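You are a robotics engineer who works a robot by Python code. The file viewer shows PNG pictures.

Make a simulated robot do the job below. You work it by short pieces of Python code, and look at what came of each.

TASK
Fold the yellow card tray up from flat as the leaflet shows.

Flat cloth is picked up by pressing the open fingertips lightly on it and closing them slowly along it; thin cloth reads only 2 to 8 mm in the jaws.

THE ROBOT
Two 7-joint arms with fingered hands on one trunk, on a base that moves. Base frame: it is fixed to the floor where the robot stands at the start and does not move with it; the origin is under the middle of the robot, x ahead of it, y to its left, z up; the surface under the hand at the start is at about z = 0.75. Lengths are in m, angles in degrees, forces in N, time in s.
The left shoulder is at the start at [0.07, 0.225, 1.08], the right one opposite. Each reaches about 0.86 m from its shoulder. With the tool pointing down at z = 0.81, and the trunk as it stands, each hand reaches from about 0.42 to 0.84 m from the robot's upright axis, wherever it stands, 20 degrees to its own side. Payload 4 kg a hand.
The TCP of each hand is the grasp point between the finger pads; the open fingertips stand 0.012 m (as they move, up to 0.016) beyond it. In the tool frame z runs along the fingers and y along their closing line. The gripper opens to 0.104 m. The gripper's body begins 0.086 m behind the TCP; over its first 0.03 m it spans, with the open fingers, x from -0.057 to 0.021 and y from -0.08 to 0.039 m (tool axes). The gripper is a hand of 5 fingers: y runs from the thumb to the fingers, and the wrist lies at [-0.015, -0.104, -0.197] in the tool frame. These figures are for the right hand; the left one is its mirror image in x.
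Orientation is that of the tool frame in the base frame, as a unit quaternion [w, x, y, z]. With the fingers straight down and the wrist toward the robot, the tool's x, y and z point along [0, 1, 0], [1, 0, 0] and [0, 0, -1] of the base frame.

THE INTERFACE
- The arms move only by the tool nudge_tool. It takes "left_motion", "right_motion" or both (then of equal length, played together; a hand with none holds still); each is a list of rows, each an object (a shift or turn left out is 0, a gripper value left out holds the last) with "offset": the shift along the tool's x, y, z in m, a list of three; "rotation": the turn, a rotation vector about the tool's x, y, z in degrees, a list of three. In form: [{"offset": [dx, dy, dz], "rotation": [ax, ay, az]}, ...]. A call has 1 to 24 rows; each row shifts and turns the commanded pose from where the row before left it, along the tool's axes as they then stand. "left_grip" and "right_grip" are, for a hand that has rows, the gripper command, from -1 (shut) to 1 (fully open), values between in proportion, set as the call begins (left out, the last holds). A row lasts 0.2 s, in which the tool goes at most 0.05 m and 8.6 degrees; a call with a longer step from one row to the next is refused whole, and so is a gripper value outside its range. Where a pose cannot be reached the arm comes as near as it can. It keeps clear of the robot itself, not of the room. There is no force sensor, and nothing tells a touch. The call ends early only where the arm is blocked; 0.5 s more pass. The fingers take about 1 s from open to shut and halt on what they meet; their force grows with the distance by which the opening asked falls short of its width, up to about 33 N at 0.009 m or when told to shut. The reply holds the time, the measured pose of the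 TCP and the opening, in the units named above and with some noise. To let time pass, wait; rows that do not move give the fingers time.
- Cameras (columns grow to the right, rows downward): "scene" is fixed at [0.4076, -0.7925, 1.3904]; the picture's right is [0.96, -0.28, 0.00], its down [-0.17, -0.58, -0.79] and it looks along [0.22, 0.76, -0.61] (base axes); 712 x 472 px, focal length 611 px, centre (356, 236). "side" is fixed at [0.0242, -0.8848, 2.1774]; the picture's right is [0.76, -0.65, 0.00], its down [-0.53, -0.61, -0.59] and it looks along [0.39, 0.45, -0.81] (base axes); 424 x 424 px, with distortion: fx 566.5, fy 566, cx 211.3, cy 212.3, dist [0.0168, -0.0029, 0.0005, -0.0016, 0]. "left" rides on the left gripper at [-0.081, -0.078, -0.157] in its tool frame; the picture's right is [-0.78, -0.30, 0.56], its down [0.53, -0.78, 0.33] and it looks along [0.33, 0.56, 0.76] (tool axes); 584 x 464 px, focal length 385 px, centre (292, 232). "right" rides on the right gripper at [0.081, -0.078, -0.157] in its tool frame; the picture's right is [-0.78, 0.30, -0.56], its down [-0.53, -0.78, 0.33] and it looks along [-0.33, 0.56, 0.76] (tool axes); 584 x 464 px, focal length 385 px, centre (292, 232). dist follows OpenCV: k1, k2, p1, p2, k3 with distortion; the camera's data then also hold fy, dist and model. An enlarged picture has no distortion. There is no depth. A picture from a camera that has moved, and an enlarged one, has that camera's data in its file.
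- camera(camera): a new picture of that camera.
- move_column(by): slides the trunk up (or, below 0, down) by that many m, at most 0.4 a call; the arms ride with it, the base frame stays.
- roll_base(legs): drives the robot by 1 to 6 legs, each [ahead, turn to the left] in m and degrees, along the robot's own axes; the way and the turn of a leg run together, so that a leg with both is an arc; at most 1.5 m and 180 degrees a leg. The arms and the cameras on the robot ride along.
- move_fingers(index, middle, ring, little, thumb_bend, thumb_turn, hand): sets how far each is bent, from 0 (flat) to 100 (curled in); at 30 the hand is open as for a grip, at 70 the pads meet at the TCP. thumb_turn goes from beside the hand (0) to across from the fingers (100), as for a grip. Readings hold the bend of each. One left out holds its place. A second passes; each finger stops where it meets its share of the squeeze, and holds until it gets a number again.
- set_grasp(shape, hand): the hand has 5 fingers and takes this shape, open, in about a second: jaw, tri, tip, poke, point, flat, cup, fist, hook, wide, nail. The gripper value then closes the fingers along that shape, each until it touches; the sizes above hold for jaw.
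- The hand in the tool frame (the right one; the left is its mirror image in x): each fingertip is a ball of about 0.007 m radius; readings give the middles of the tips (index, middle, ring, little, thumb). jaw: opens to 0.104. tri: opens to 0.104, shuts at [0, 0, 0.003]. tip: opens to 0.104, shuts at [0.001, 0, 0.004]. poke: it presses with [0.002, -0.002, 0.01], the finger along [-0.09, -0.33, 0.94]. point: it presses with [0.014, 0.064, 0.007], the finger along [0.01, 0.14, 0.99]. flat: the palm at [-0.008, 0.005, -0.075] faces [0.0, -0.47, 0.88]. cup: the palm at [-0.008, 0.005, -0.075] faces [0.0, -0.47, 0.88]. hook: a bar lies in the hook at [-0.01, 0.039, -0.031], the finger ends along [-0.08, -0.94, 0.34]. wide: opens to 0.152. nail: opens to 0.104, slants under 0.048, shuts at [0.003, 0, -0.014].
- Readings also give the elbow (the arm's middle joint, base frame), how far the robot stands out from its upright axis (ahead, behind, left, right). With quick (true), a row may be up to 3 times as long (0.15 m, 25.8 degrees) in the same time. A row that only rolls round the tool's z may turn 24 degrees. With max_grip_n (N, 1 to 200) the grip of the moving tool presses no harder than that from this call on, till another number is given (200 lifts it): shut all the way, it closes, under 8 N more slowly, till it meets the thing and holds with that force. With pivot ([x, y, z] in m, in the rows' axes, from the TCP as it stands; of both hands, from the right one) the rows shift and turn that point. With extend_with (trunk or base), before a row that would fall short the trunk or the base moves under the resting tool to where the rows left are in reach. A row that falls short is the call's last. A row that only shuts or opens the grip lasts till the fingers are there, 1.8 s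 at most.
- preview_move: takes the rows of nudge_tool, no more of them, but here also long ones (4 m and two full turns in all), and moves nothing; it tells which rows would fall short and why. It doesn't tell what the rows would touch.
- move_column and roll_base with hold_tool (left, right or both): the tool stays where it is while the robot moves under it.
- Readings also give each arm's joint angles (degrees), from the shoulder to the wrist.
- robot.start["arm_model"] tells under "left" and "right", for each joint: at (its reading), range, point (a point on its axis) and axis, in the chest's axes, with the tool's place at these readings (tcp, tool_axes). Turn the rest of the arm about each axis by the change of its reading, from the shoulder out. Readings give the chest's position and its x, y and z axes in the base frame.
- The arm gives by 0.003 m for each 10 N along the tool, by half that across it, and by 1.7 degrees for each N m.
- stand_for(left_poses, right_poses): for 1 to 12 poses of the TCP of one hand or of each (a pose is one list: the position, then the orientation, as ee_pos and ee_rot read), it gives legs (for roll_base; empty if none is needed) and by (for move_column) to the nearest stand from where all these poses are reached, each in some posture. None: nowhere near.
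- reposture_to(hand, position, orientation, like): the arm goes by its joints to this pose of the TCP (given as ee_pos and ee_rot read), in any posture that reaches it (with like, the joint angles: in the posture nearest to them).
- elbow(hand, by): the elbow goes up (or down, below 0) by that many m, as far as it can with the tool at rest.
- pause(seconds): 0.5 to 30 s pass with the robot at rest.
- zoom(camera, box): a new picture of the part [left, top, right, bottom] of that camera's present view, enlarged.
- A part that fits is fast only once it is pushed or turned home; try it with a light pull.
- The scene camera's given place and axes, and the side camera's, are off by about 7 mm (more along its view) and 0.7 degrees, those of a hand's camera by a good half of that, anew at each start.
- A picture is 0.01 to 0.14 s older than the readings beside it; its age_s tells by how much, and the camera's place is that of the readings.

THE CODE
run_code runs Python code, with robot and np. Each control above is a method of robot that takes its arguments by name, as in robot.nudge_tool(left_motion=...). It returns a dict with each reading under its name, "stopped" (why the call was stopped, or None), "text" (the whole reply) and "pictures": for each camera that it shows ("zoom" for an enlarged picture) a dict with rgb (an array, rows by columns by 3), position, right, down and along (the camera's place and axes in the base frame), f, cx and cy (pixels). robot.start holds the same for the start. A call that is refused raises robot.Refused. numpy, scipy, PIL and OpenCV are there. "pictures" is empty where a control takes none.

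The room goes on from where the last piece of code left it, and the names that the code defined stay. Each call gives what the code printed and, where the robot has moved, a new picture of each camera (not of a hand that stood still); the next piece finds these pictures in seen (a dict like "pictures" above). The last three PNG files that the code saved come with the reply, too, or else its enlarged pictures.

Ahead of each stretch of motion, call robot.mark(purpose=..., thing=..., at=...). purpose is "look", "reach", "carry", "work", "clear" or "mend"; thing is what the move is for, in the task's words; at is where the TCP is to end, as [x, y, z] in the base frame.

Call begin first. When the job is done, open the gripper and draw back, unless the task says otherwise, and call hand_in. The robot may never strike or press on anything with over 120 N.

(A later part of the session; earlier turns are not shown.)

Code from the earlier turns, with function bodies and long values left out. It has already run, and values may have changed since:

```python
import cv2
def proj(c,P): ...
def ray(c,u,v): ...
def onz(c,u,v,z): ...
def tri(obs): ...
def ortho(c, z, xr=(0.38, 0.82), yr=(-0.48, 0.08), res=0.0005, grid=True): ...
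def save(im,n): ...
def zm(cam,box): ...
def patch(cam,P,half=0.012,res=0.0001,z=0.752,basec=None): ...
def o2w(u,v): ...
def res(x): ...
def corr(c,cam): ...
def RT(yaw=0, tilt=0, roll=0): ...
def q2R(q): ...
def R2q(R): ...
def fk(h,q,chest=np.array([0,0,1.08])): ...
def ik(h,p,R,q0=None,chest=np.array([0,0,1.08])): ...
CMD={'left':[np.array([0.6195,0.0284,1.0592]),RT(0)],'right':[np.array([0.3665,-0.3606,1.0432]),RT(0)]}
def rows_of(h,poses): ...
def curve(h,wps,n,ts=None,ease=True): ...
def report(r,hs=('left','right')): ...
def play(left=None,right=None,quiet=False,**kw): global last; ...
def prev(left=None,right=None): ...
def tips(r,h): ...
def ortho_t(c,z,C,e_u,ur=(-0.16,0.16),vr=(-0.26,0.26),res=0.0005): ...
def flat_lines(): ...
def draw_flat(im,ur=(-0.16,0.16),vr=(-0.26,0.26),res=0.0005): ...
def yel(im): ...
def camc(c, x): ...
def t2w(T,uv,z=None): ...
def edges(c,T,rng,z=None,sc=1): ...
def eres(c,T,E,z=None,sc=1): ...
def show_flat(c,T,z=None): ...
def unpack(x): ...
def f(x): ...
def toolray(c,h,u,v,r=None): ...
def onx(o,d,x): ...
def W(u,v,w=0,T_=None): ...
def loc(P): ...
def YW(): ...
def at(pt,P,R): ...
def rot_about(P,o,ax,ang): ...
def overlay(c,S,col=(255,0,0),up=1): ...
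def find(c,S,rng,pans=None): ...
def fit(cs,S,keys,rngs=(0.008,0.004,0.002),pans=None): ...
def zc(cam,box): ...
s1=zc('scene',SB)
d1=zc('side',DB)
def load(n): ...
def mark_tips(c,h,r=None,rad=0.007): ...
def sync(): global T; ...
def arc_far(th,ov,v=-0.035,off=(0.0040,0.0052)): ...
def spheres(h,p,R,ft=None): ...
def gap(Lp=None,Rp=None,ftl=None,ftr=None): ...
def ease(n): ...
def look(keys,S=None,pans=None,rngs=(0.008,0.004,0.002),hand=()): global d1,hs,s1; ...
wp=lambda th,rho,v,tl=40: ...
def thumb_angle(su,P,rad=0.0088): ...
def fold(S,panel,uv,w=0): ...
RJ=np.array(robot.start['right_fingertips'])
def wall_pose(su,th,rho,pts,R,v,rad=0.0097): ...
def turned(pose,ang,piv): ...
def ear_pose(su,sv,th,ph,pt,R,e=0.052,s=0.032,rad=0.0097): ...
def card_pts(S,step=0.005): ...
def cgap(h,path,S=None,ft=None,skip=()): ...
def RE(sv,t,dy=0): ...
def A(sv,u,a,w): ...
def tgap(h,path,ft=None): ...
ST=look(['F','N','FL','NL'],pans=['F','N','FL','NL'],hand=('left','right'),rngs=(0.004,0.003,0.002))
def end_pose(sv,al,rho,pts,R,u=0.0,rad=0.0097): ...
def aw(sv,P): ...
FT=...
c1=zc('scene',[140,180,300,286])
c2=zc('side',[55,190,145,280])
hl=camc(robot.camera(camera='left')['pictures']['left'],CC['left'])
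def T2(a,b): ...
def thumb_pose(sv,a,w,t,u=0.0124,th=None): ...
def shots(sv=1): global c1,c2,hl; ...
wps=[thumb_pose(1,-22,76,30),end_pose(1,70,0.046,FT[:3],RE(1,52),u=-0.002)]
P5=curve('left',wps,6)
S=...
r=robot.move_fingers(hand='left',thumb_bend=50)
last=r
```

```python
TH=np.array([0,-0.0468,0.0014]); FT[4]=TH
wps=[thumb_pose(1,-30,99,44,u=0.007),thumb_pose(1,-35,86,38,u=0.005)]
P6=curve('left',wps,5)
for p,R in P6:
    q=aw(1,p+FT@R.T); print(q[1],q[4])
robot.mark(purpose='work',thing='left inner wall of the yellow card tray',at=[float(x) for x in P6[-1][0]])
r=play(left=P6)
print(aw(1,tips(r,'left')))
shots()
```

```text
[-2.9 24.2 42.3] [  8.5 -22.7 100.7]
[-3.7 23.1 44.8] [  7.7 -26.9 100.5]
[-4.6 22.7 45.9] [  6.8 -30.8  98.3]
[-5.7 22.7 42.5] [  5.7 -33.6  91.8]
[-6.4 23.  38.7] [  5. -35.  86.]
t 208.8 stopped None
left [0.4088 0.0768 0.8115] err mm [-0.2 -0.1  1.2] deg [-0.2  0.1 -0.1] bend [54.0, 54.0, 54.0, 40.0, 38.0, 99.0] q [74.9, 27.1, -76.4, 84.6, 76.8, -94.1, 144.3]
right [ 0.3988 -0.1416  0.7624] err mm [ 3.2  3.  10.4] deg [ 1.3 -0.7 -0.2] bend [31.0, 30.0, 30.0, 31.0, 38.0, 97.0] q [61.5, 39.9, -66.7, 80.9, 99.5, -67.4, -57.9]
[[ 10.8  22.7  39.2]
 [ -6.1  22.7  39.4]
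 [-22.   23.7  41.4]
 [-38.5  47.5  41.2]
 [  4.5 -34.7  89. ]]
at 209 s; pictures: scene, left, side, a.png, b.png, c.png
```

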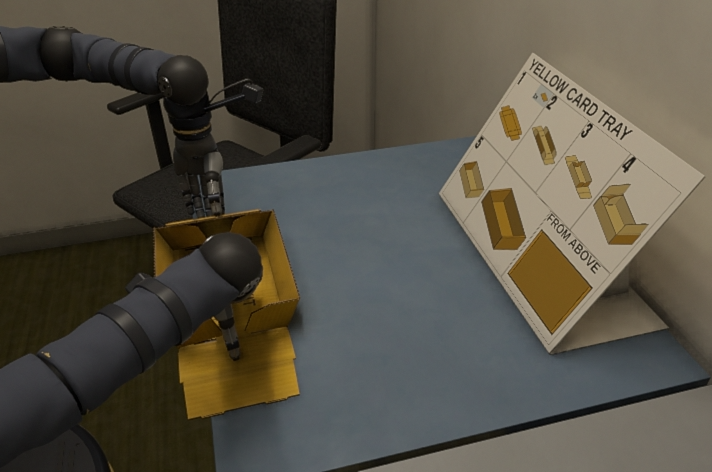

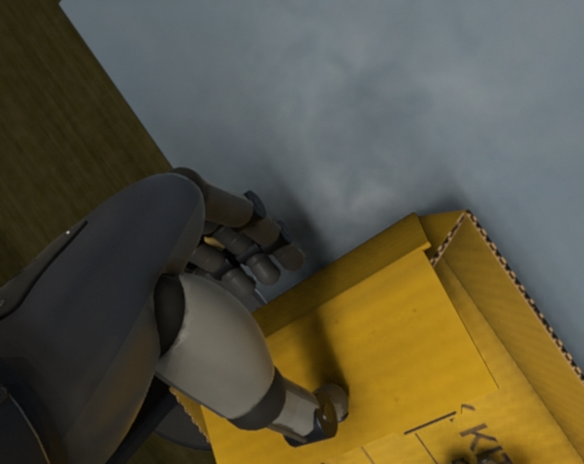

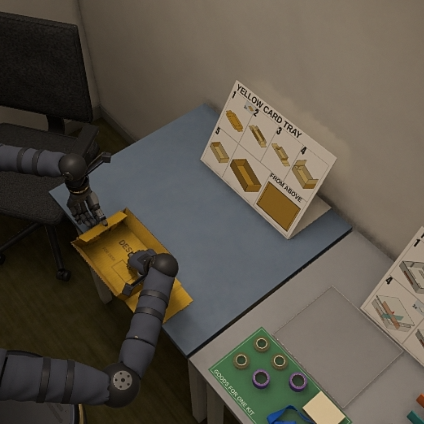

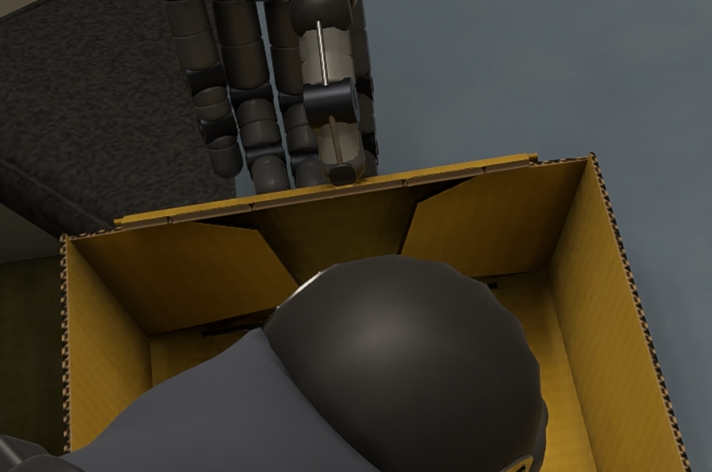

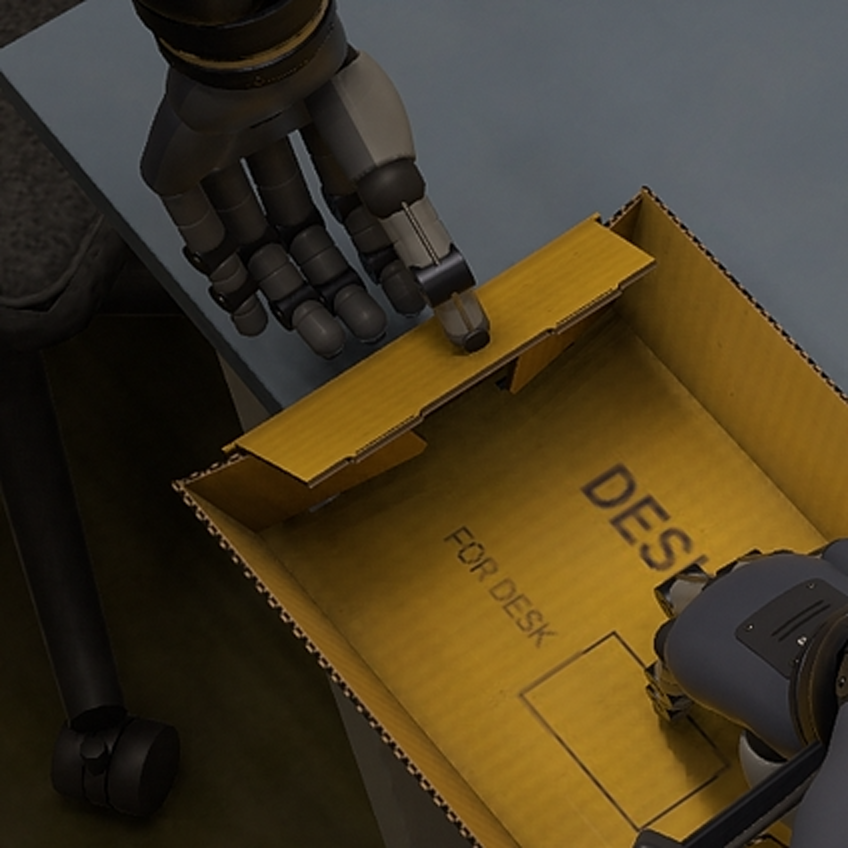

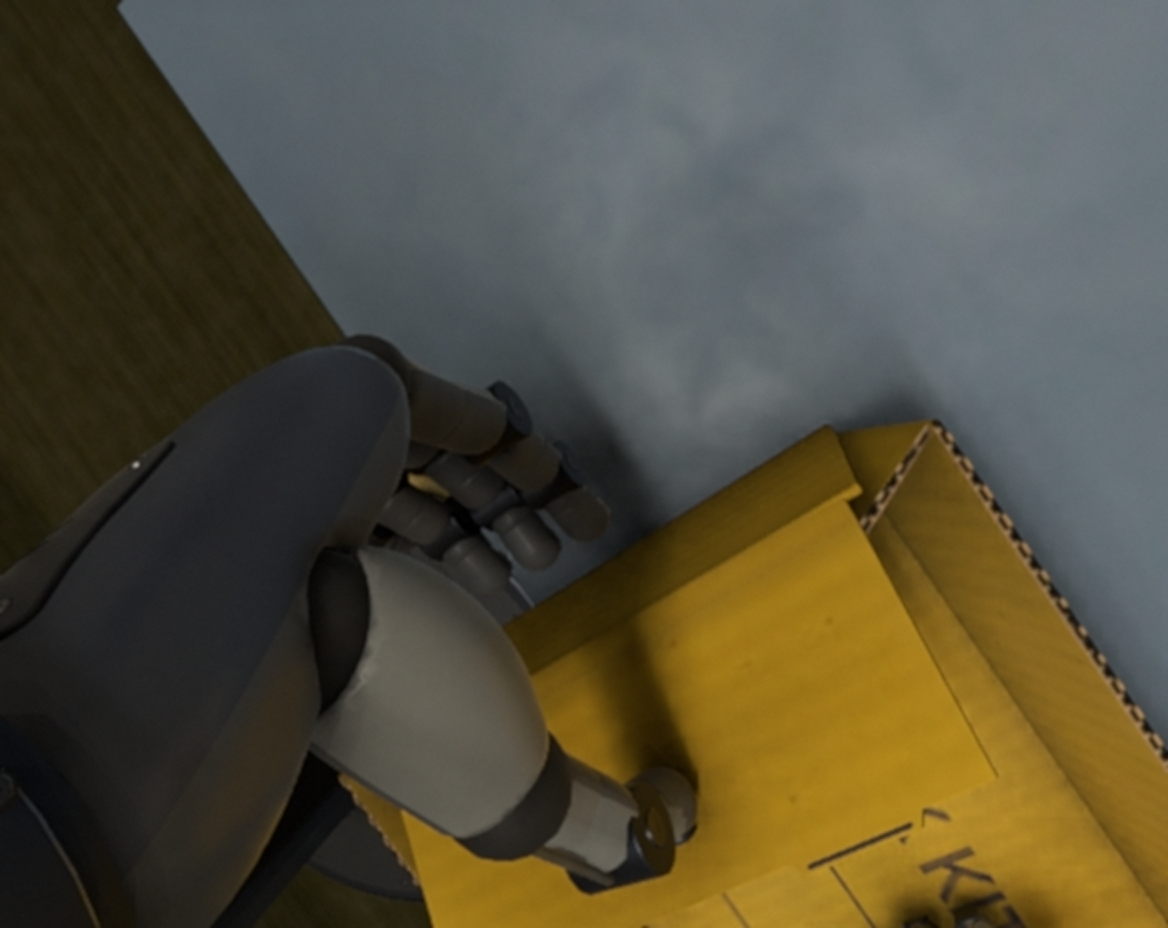

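```python
z1=zc('left',[380,190,480,290]); z2=zc('side',[108,202,132,226]); z3=zc('scene',[240,195,285,225])
save(z1['rgb'],'a.png'); save(cv2.resize(z2['rgb'],None,fx=2,fy=2,interpolation=cv2.INTER_CUBIC),'b.png'); save(z3['rgb'],'c.png')
```

```text
at 211 s; pictures: a.png, b.png, c.png
```

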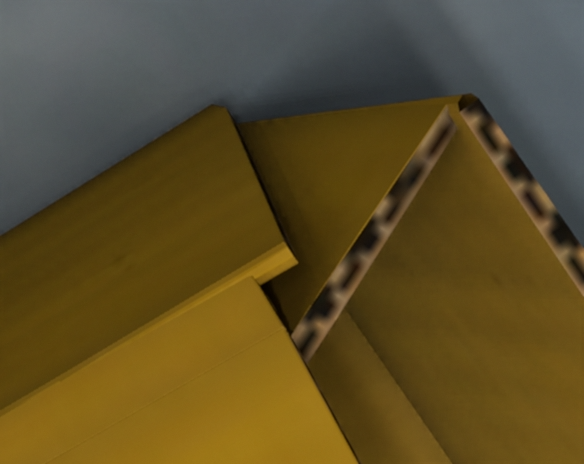

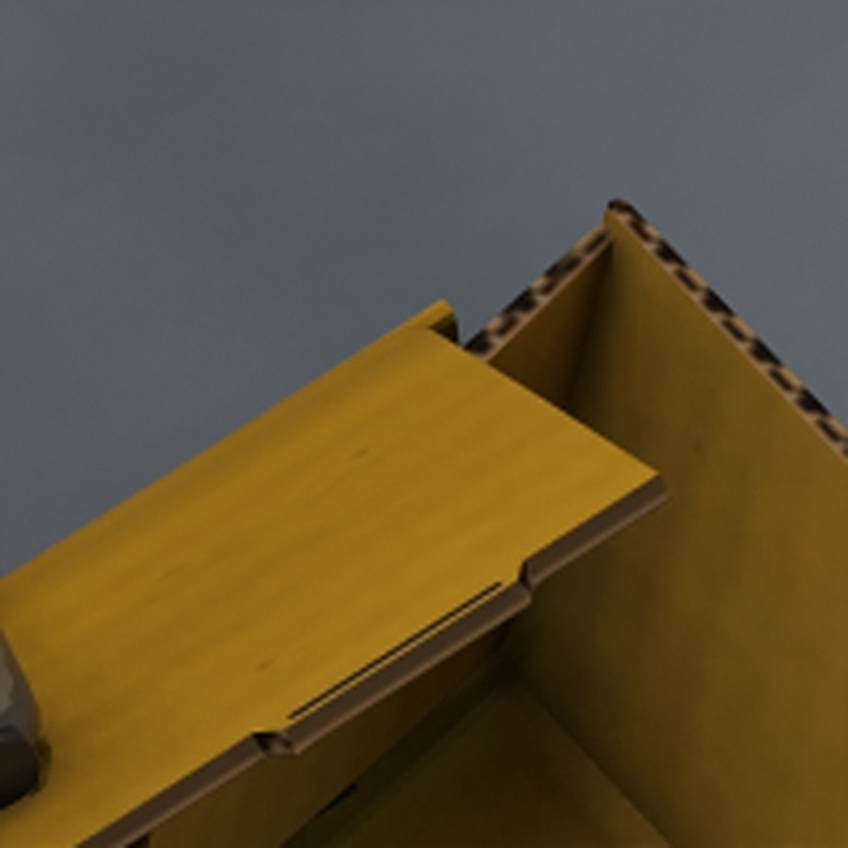

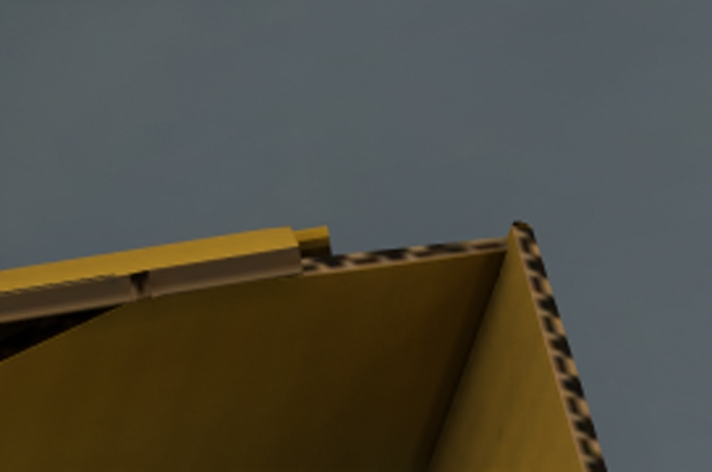

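```python
S=fit([c1,c2],dict(S,L1=95,L2=55,L3=5,FL=112,NL=112),['L1','L2','F','N','FL','NL'],rngs=(0.006,0.004,0.002),pans=['L3','F','N','FL','NL'])
wps=[thumb_pose(1,-15,100,48,u=0.006),thumb_pose(1,20,102,57,u=0.007),thumb_pose(1,58,98,62,u=0.007)]
P7=curve('left',wps,7)
for p,R in P7:
    q=aw(1,p+FT@R.T); print(q[1],q[4])
print(tgap('left',P7,FT))
robot.mark(purpose='mend',thing='left end wall of the yellow card tray',at=[float(x) for x in P7[-1][0]])
r=play(left=P7)
print(aw(1,tips(r,'left')))
shots()
```

```text
{'L1': 96.0, 'L2': 47.4, 'F': 67.7, 'N': 71.3, 'FL': 114.2, 'NL': 111.9} n 177 med 0.22
[-6.2 24.  40.8] [  5.2 -32.   90.4]
[-5.8 27.6 43. ] [  5.6 -25.3  95.9]
[-5.4 34.2 43.3] [  6.  -14.5 100.1]
[-4.8 45.2 41.1] [  6.6   1.4 101.7]
[-4.4 60.3 38.2] [  7.   21.1 102. ]
[-4.3 77.8 34.5] [  7.1  41.9 100.1]
[-4.4 91.7 31.2] [ 7. 58. 98.]
[35, 37, 35, 31, 26, 21, 17]
t 212.7 stopped None
left [0.4114 0.1552 0.8093] err mm [-0.5 -0.1 -0. ] deg [-0.3 -0.2 -0.1] bend [54.0, 54.0, 54.0, 40.0, 38.0, 100.0] q [64.3, 44.7, -65.6, 85.1, 92.4, -79.4, 123.6]
right [ 0.3989 -0.1414  0.7622] err mm [ 3.3  3.2 10.2] deg [ 1.3 -0.7 -0. ] bend [31.0, 30.0, 30.0, 31.0, 38.0, 97.0] q [61.8, 39.9, -66.6, 81.0, 99.6, -67.6, -57.8]
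[[ 12.6  91.1  30.6]
 [ -4.3  91.2  30.7]
 [-20.2  92.9  32.1]
 [-36.6 114.5  22. ]
 [  5.9  58.7  99.2]]
at 213 s; pictures: scene, left, side, a.png, b.png, c.png
```

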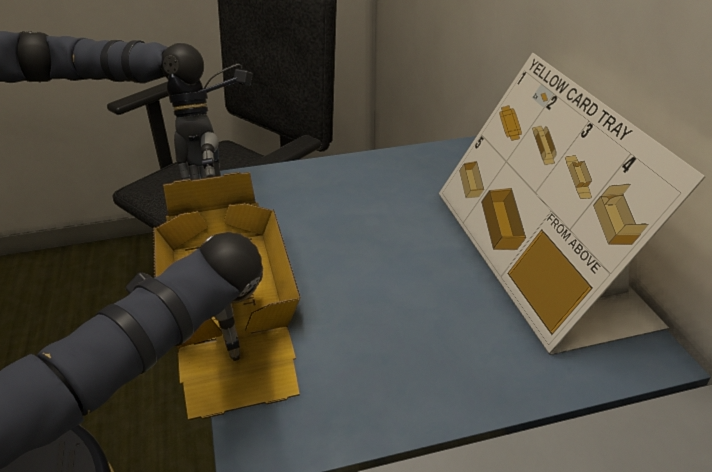

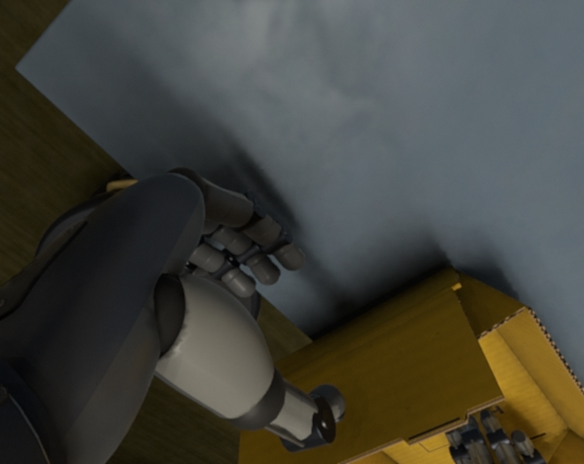

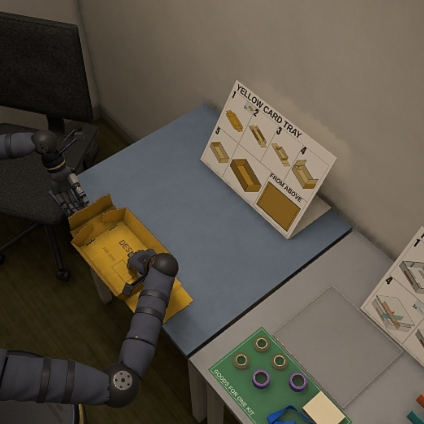

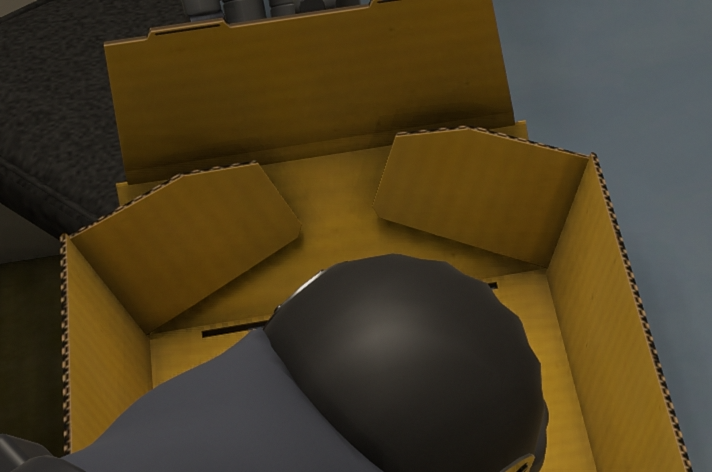

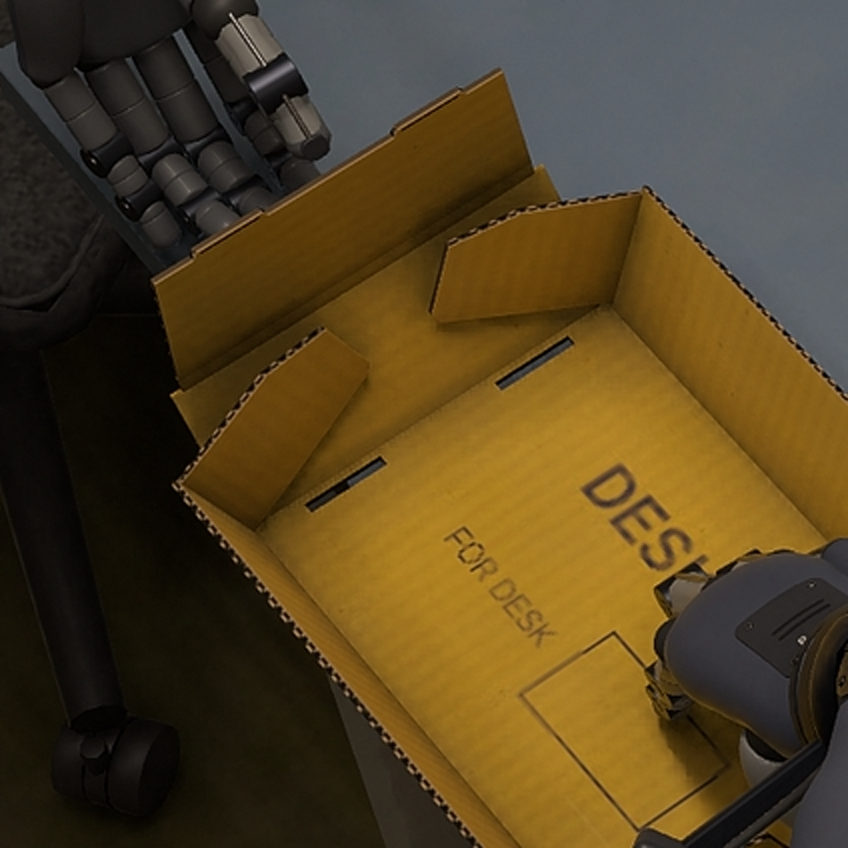

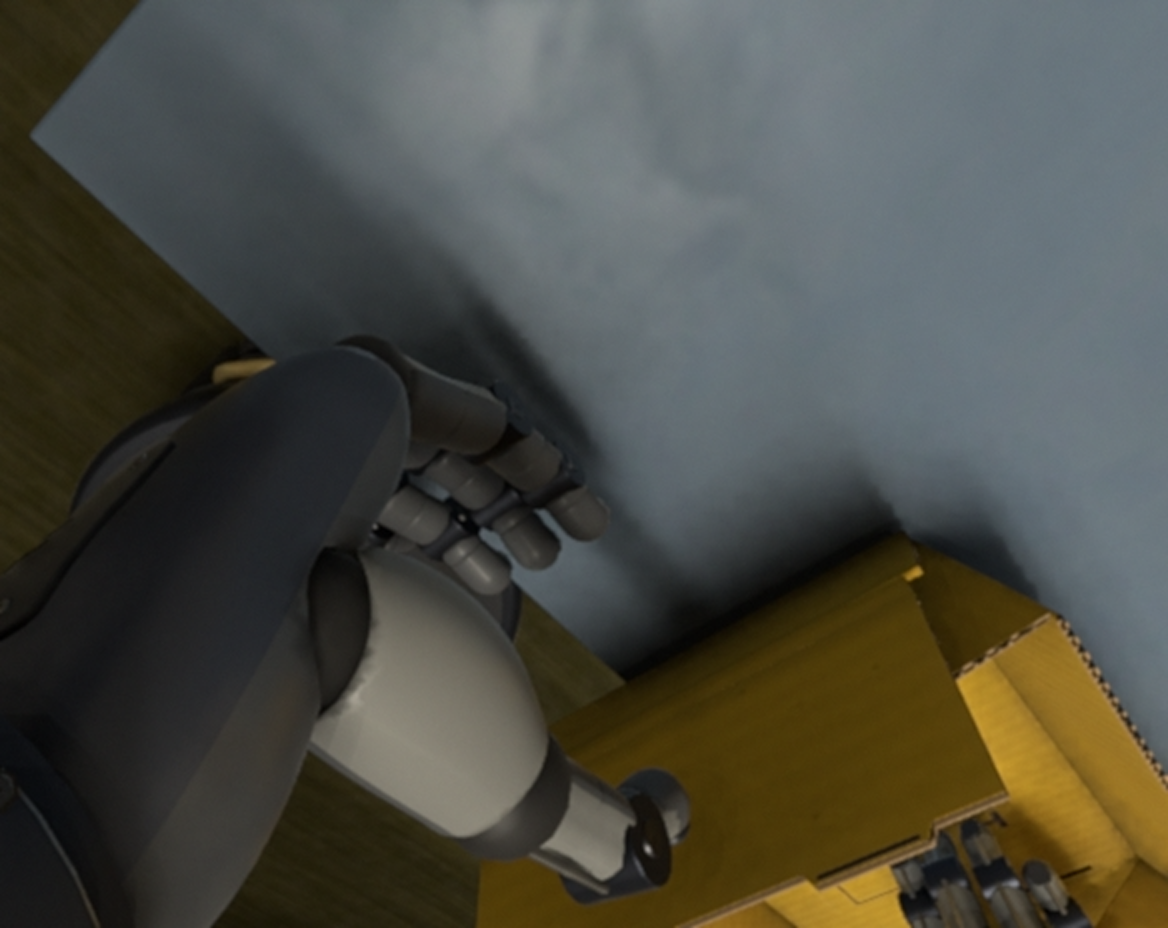

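```python
S=look(['x','y','yaw','L1','L2','F','N','FL','NL'],S=dict(S,L1=55,L2=38,L3=0,FL=72,NL=72,F=67,N=71),rngs=(0.01,0.006,0.003,0.002))
ST.update(S); sync()
save(overlay(s1,S,up=2),'a.png'); save(overlay(d1,S,up=3),'b.png')
print(np.round(RJ,4)); print(np.round(last['right_fingertips'],4)); print(last['text'][:1500])
```

```text
{'x': 0.4027, 'y': -0.0436, 'yaw': -0.8, 'L1': 55.0, 'L2': 38.0, 'F': 67.3, 'N': 70.9, 'FL': 83.5, 'NL': 91.2} n 255 med 0.1
[[ 0.0058  0.0584  0.0034]
 [-0.0102  0.0587  0.0037]
 [-0.0282  0.0593  0.    ]
 [-0.0423  0.0573 -0.0188]
 [ 0.0004 -0.0593  0.0019]]
[[ 0.006   0.0563  0.0028]
 [-0.011   0.0594  0.0044]
 [-0.0283  0.0591  0.0004]
 [-0.0432  0.0574 -0.0194]
 [ 0.0009 -0.0553  0.0009]]
time_s: 212.7
left_ee_pos: [0.4114, 0.1552, 0.8093]
left_ee_rot: [-0.002, 0.007, 0.856, -0.517]
left_opening: 0.0607
left_shape: fingers
left_bend: [54.0, 54.0, 54.0, 40.0, 38.0, 100.0]
left_fingertips: [[-0.006, 0.0283, 0.0035], [0.0109, 0.0282, 0.0034], [0.0268, 0.0277, 0.0013], [0.0433, 0.0466, -0.0132], [0.0004, -0.0475, 0.0003]]
left_joint angles: [64.3, 44.7, -65.6, 85.1, 92.4, -79.4, 123.6]
left_elbow: [0.1349, 0.4448, 0.9762]
right_ee_pos: [0.3989, -0.1414, 0.7622]
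right_ee_rot: [0.006, 0.014, 1.0, 0.011]
right_opening: 0.0915
right_shape: jaw
right_bend: [31.0, 30.0, 30.0, 31.0, 38.0, 97.0]
right_fingertips: [[0.006, 0.0563, 0.0028], [-0.011, 0.0594, 0.0044], [-0.0283, 0.0591, 0.0004], [-0.0432, 0.0574, -0.0194], [0.0009, -0.0553, 0.0009]]
right_joint angles: [61.8, 39.9, -66.6, 81.0, 99.6, -67.6, -57.8]
right_elbow: [0.1487, -0.4224, 0.9587]
left joints allow a turn about the tool's z of: [80.0, -80.0]
trunk travel left (down, up): [-0.574, 0.366]
robot x, y, heading: [-0.1589, 0.0004, 0.1]
stands out: [0.619, 0.27, 0.522, 0.5]
chest position: [-0.1609, -0.0003, 1.0785]
chest axes: [[1.0, 0.0056, 0.0016], [-0.0056, 1.0, -0.0005], [-0.0016, 0.0005, 1.0]]
at 215 s; pictures: a.png, b.png
```

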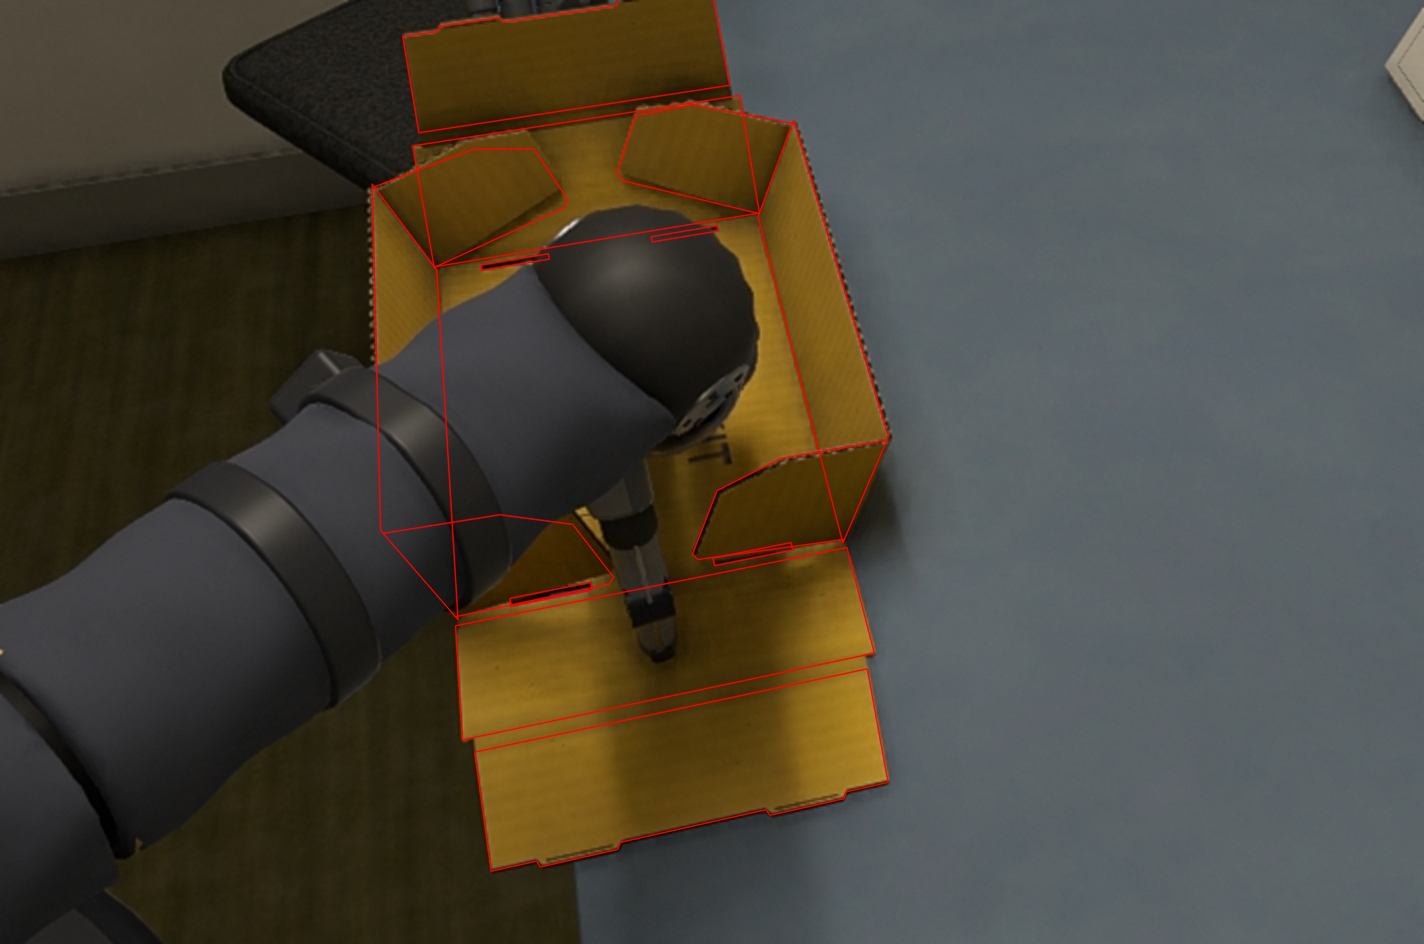

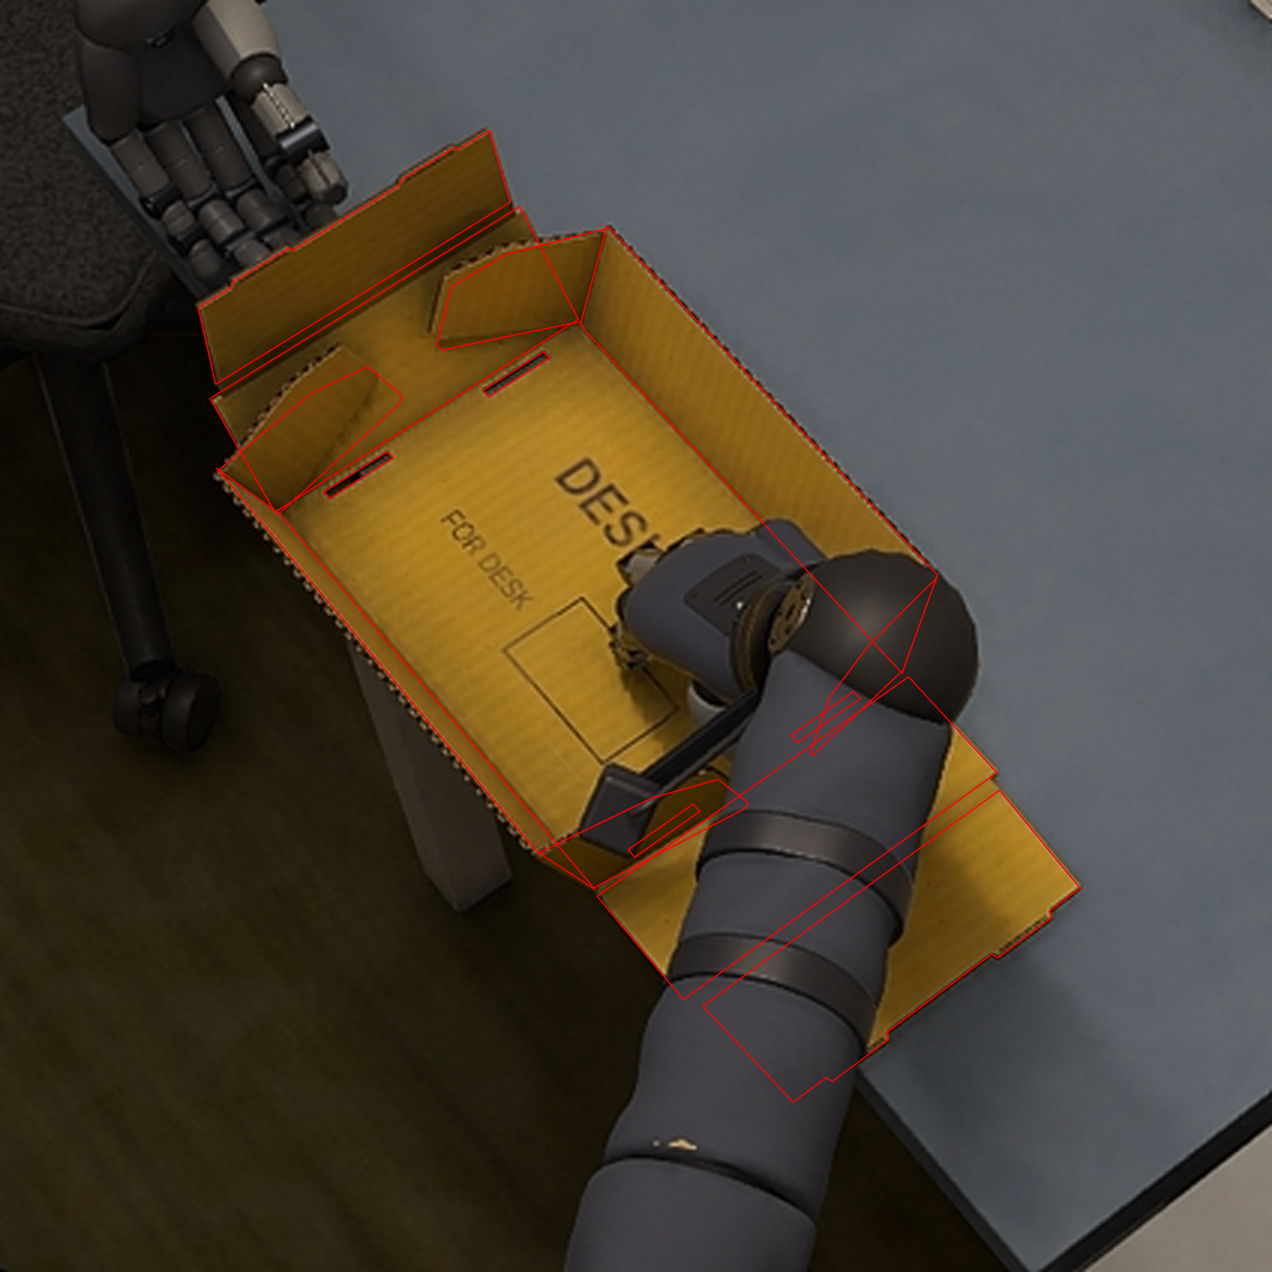

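```python
ST.update(FL=78,NL=77)
RM=np.array(RJ[1])
def hold_pose(u,v,w,yaw,tilt): return at(RM,W(u/1000,v/1000,w/1000),RT(YW()+yaw,tilt))
print(loc(tips(last,'right')))
wps=[hold_pose(8,-42,20,88,-12),hold_pose(7,-44,32,72,-28),hold_pose(5,-48,32,45,-30),hold_pose(2,-52,28,20,-27),hold_pose(0,-55,19,6,-22),hold_pose(0,-55,9,4,-21)]
PR=curve('right',wps,17)
PR+=[hold_pose(0,-55,3,4,-21),hold_pose(0,-55,-1.5,4,-21)]
for p,R in PR:
    q=loc(p+np.array(RJ)@R.T); print(q[0],q[1],q[2],q[4])
print(cgap('right',PR,ST,RJ)); prev(right=PR)
Lt=[thumb_pose(1,-30,100,44),thumb_pose(1,-42,66,25),end_pose(1,89,0.04,FT[:3],RE(1,0)),end_pose(1,89,0.035,FT[:3],RE(1,-12))]
print(gap(Lt,[PR[-1]],FT,RJ))
```

```text
[[  -7.6  -41.4    8.6]
 [   9.5  -38.5    7.2]
 [  26.7  -39.2   11.4]
 [  41.3  -41.5   31.4]
 [  -4.1 -153.1    8.1]]
[ -9.4 -42.2   4.8] [  6.6 -42.3   4.5] [ 24.6 -41.8   8.1] [  -6.3 -159.8   12.9]
[ -8.5 -41.9  14. ] [  7.5 -42.1  13.6] [ 25.5 -41.5  17.2] [  -6.2 -158.5   30.6]
[ -7.7 -41.6  20.9] [  8.3 -42.   20.5] [ 26.3 -41.4  24. ] [  -7.  -156.4   47.5]
[ -5.7 -40.6  27. ] [ 10.2 -42.3  26.5] [ 28.3 -42.7  29.7] [ -12.9 -153.    61.9]
[ -6.3 -39.7  31.9] [  9.4 -42.6  31.4] [ 27.5 -44.3  34.4] [ -21.9 -147.8   76. ]
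[ -7.9 -39.1  33.2] [  7.5 -43.5  32.8] [ 25.4 -46.5  35.7] [ -32.1 -141.2   86.9]
[ -7.5 -38.   32.7] [  7.2 -44.3  32.3] [ 24.7 -49.3  35.2] [ -43.3 -134.6   90. ]
[ -7.  -37.1  32.8] [  6.7 -45.3  32.4] [ 23.3 -52.7  35.3] [ -55.4 -127.3   91.2]
[ -6.7 -36.7  32.7] [  5.7 -46.8  32.3] [ 21.1 -56.4  35.2] [ -66.9 -118.8   92.1]
[ -6.  -36.6  32.6] [  4.9 -48.3  32.2] [ 18.9 -59.9  35.1] [ -76.9 -109.5   92.2]
[ -5.  -36.3  32.2] [  4.3 -49.4  31.8] [ 16.6 -62.7  34.8] [-85.7 -99.6  90.2]
[ -4.2 -36.4  30.7] [  3.4 -50.4  30.4] [ 13.8 -65.3  33.4] [-93.  -89.5  87.2]
[ -3.7 -36.8  28.8] [  2.3 -51.7  28.4] [ 10.9 -67.6  31.5] [-98.6 -79.7  83.9]
[ -3.  -37.6  27.6] [  1.4 -52.9  27.2] [  8.4 -69.7  30.3] [-103.3  -71.3   79.5]
[ -2.6 -38.4  25.1] [  0.6 -54.1  24.8] [  6.  -71.4  28. ] [-106.8  -63.9   73.9]
[ -2.  -39.   20.8] [  0.1 -54.9  20.5] [  4.2 -72.5  23.7] [-108.9  -57.4   67. ]
[ -1.3 -39.1   9.4] [ -0. -55.   9.] [  3.1 -72.8  12.2] [-110.   -52.1   53. ]
[ -1.3 -39.1   3.4] [  0. -55.   3.] [  3.1 -72.8   6.2] [-110.   -52.1   47. ]
[ -1.3 -39.1  -1.1] [  0.  -55.   -1.5] [  3.1 -72.8   1.7] [-110.   -52.1   42.5]
5R1 9NR 11NR 10NR 11NR 16NR 17NR 16NR 22NR 27NR 29N 24N 21N 17N 13N 9N 1N -2N -4N
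every row is in reach
right fingertips at the last pose, as now bent (base frame): [[0.401, -0.081, 0.752], [0.403, -0.098, 0.75], [0.406, -0.115, 0.754], [0.411, -0.13, 0.772], [0.296, -0.092, 0.794]]
[ 99  49   5 -22]
at 217 s; pictures: scene, side
```

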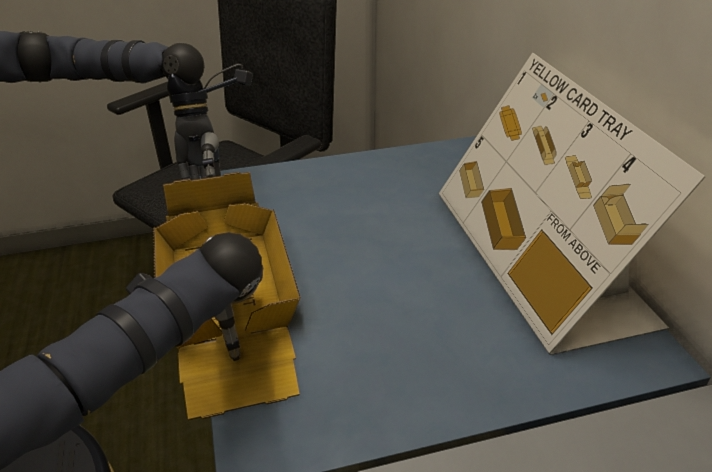

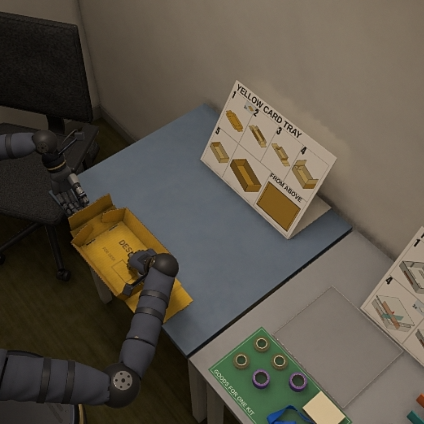

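```python
def hold_pose(u,v,w,yaw,tilt,roll=0): return at(RM,W(u/1000,v/1000,w/1000),RT(YW()+yaw,tilt,roll))
FT2=FT.copy(); FT2[4]=[0,-0.01,0.004]
Lt=[thumb_pose(1,-30,100,44),thumb_pose(1,-42,66,25),end_pose(1,89,0.04,FT[:3],RE(1,0)),end_pose(1,89,0.035,FT[:3],RE(1,-12))]
for v,yaw,roll in [(-55,4,0),(-62,15,0),(-62,15,8),(-55,25,6),(-62,20,10),(-58,20,15)]:
    u=-113+110.5*np.cos(np.radians(yaw))
    ps=hold_pose(u,v,7.5,yaw,-21,roll); q=loc(ps[0]+np.array(RJ)@ps[1].T)
    print(v,yaw,roll,gap(Lt,[ps],FT2,RJ),q[[0,1,2,4]].tolist(),cgap('right',[ps],ST,RJ))
```

```text
-55 4 0 [100  49   6 -21] [[-4.1, -39.1, 7.9], [-2.8, -55.0, 7.5], [0.4, -72.8, 10.7], [-112.8, -52.1, 51.5]] 2N
-62 15 0 [131  79  20 -12] [[-10.6, -46.6, 7.9], [-6.3, -62.0, 7.5], [0.2, -78.9, 10.7], [-114.8, -80.1, 51.5]] 4N
-62 15 8 [147  93  24   0] [[-10.5, -46.8, 10.1], [-6.3, -62.0, 7.5], [0.3, -79.2, 8.2], [-113.2, -86.1, 52.5]] 3N
-55 25 6 [139 105  36  -3] [[-19.7, -40.7, 9.6], [-12.9, -55.0, 7.5], [-3.4, -70.7, 8.8], [-114.6, -95.9, 52.3]] 4N
-62 20 10 [149 107  31   6] [[-14.7, -47.3, 10.7], [-9.2, -62.0, 7.5], [-1.1, -78.5, 7.6], [-113.0, -96.8, 52.6]] 3N
-58 20 15 [149 115  30  13] [[-14.6, -43.6, 12.0], [-9.2, -58.0, 7.5], [-1.2, -74.5, 6.0], [-111.7, -96.5, 52.7]] 1N
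at 217 s; pictures: none, as the robot has not moved
```

```python
wps=[hold_pose(8,-42,20,88,-12),hold_pose(7,-44,32,74,-28),hold_pose(3,-50,32,50,-31,2),hold_pose(-4,-58,28,27,-28,4),hold_pose(-6.5,-62,19,16,-22.5,5),hold_pose(-6.5,-62,9,15,-21,5)]
PR=curve('right',wps,15)
PR+=[hold_pose(-6.5,-62,3,15,-21,5),hold_pose(-6.5,-62,-1.5,15,-21,5)]
print(cgap('right',PR,ST,RJ))
robot.mark(purpose='reach',thing='near long wall of the yellow card tray',at=[float(x) for x in PR[-1][0]])
r=play(right=PR)
print(loc(tips(r,'right')))
S=look(['x','y','yaw','F','N'],S=ST)
save(s1['rgb'],'a.png'); save(cv2.resize(d1['rgb'],None,fx=2,fy=2,interpolation=cv2.INTER_CUBIC),'b.png')
```

```text
6R1 10NR 11NR 10NR 13NR 18NR 18NR 20NR 25NR 27NR 26N 22N 17N 13N 4N 2N -2N
t 220.7 stopped None
left [0.4119 0.1547 0.8091] err mm [-0.  -0.6 -0.2] deg [-0.3 -0.1 -0.2] bend [54.0, 54.0, 54.0, 40.0, 38.0, 100.0] q [64.3, 44.6, -65.7, 84.9, 92.3, -79.4, 123.6]
right [ 0.3461 -0.109   0.7838] err mm [4.6 1.9 8. ] deg [ 0.2 -1.7 -0.1] bend [31.0, 33.0, 30.0, 31.0, 29.0, 97.0] q [70.8, 39.2, -78.9, 104.1, 64.9, -77.4, 50.7]
[[  -7.3  -45.1   11.1]
 [  -3.7  -61.4    8.4]
 [   5.   -77.3    9.6]
 [  14.   -91.9   27.6]
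 [-109.7  -82.    50.1]]
{'x': 0.4025, 'y': -0.0439, 'yaw': -0.7, 'F': 67.3, 'N': 71.1} n 237 med 0.11
at 221 s; pictures: scene, right, side, a.png, b.png
```

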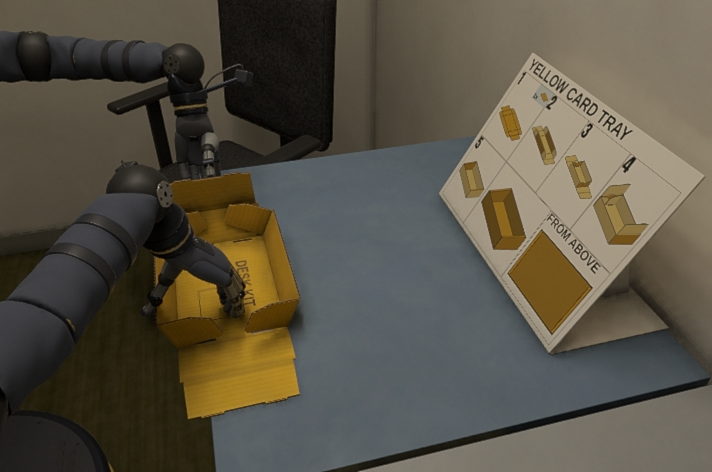

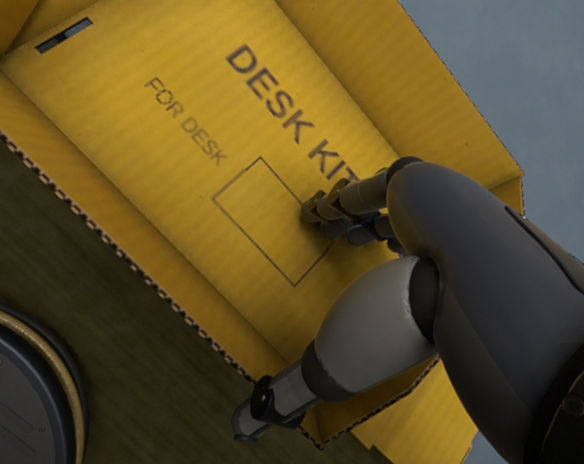

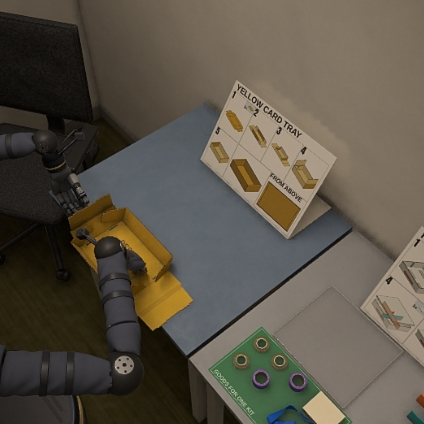

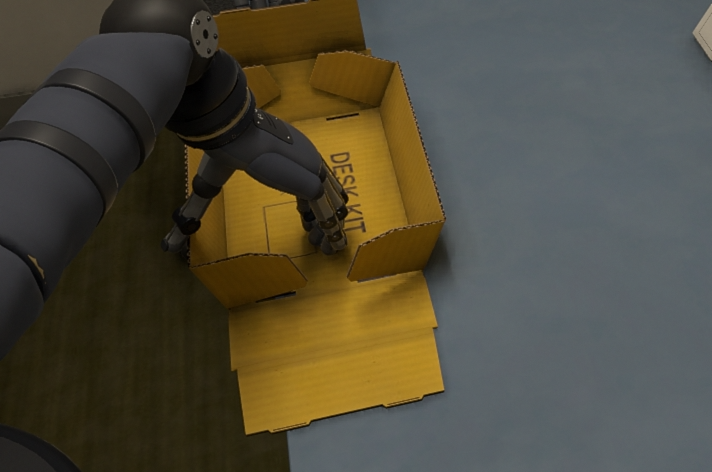

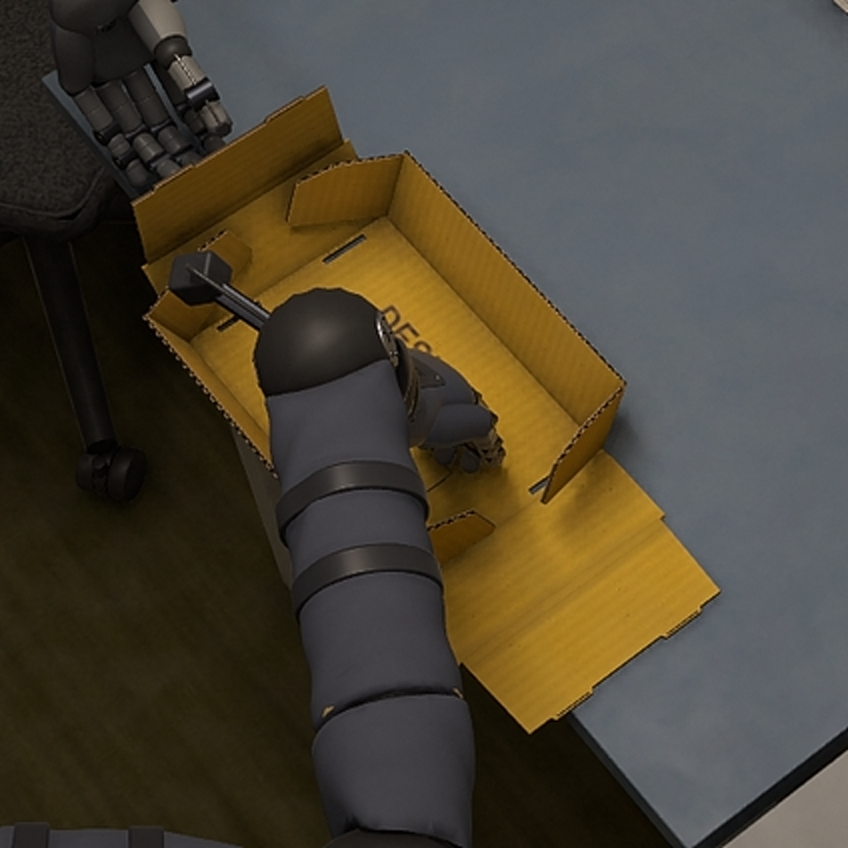

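```python
robot.mark(purpose='work',thing='near long wall of the yellow card tray',at=[float(x) for x in CMD['right'][0]])
r=robot.move_fingers(hand='right',thumb_bend=45); last=r
report(r,('right',)); print(loc(tips(r,'right')))
S=look(['x','y','yaw','F','N'],S=dict(ST,N=86,NL=85),rngs=(0.012,0.008,0.004,0.002),pans=['B','R3','L3','F','N'])
save(overlay(s1,S),'a.png'); save(overlay(d1,S,up=2),'b.png')
```

```text
t 222.0 stopped None
right [ 0.3458 -0.1095  0.7837] err mm [4.3 1.4 7.9] deg [ 0.1 -1.9  0. ] bend [31.0, 33.0, 30.0, 31.0, 40.0, 97.0] q [70.7, 39.4, -78.9, 104.3, 64.7, -77.3, 50.9]
[[ -7.5 -45.6  11.2]
 [ -4.2 -61.    9.1]
 [  4.8 -77.8   9.8]
 [ 13.8 -92.3  27.8]
 [-99.3 -77.6  45.5]]
{'x': 0.4022, 'y': -0.0434, 'yaw': -0.6, 'F': 66.8, 'N': 86.4} n 189 med 0.11
at 222 s; pictures: scene, right, side, a.png, b.png
```

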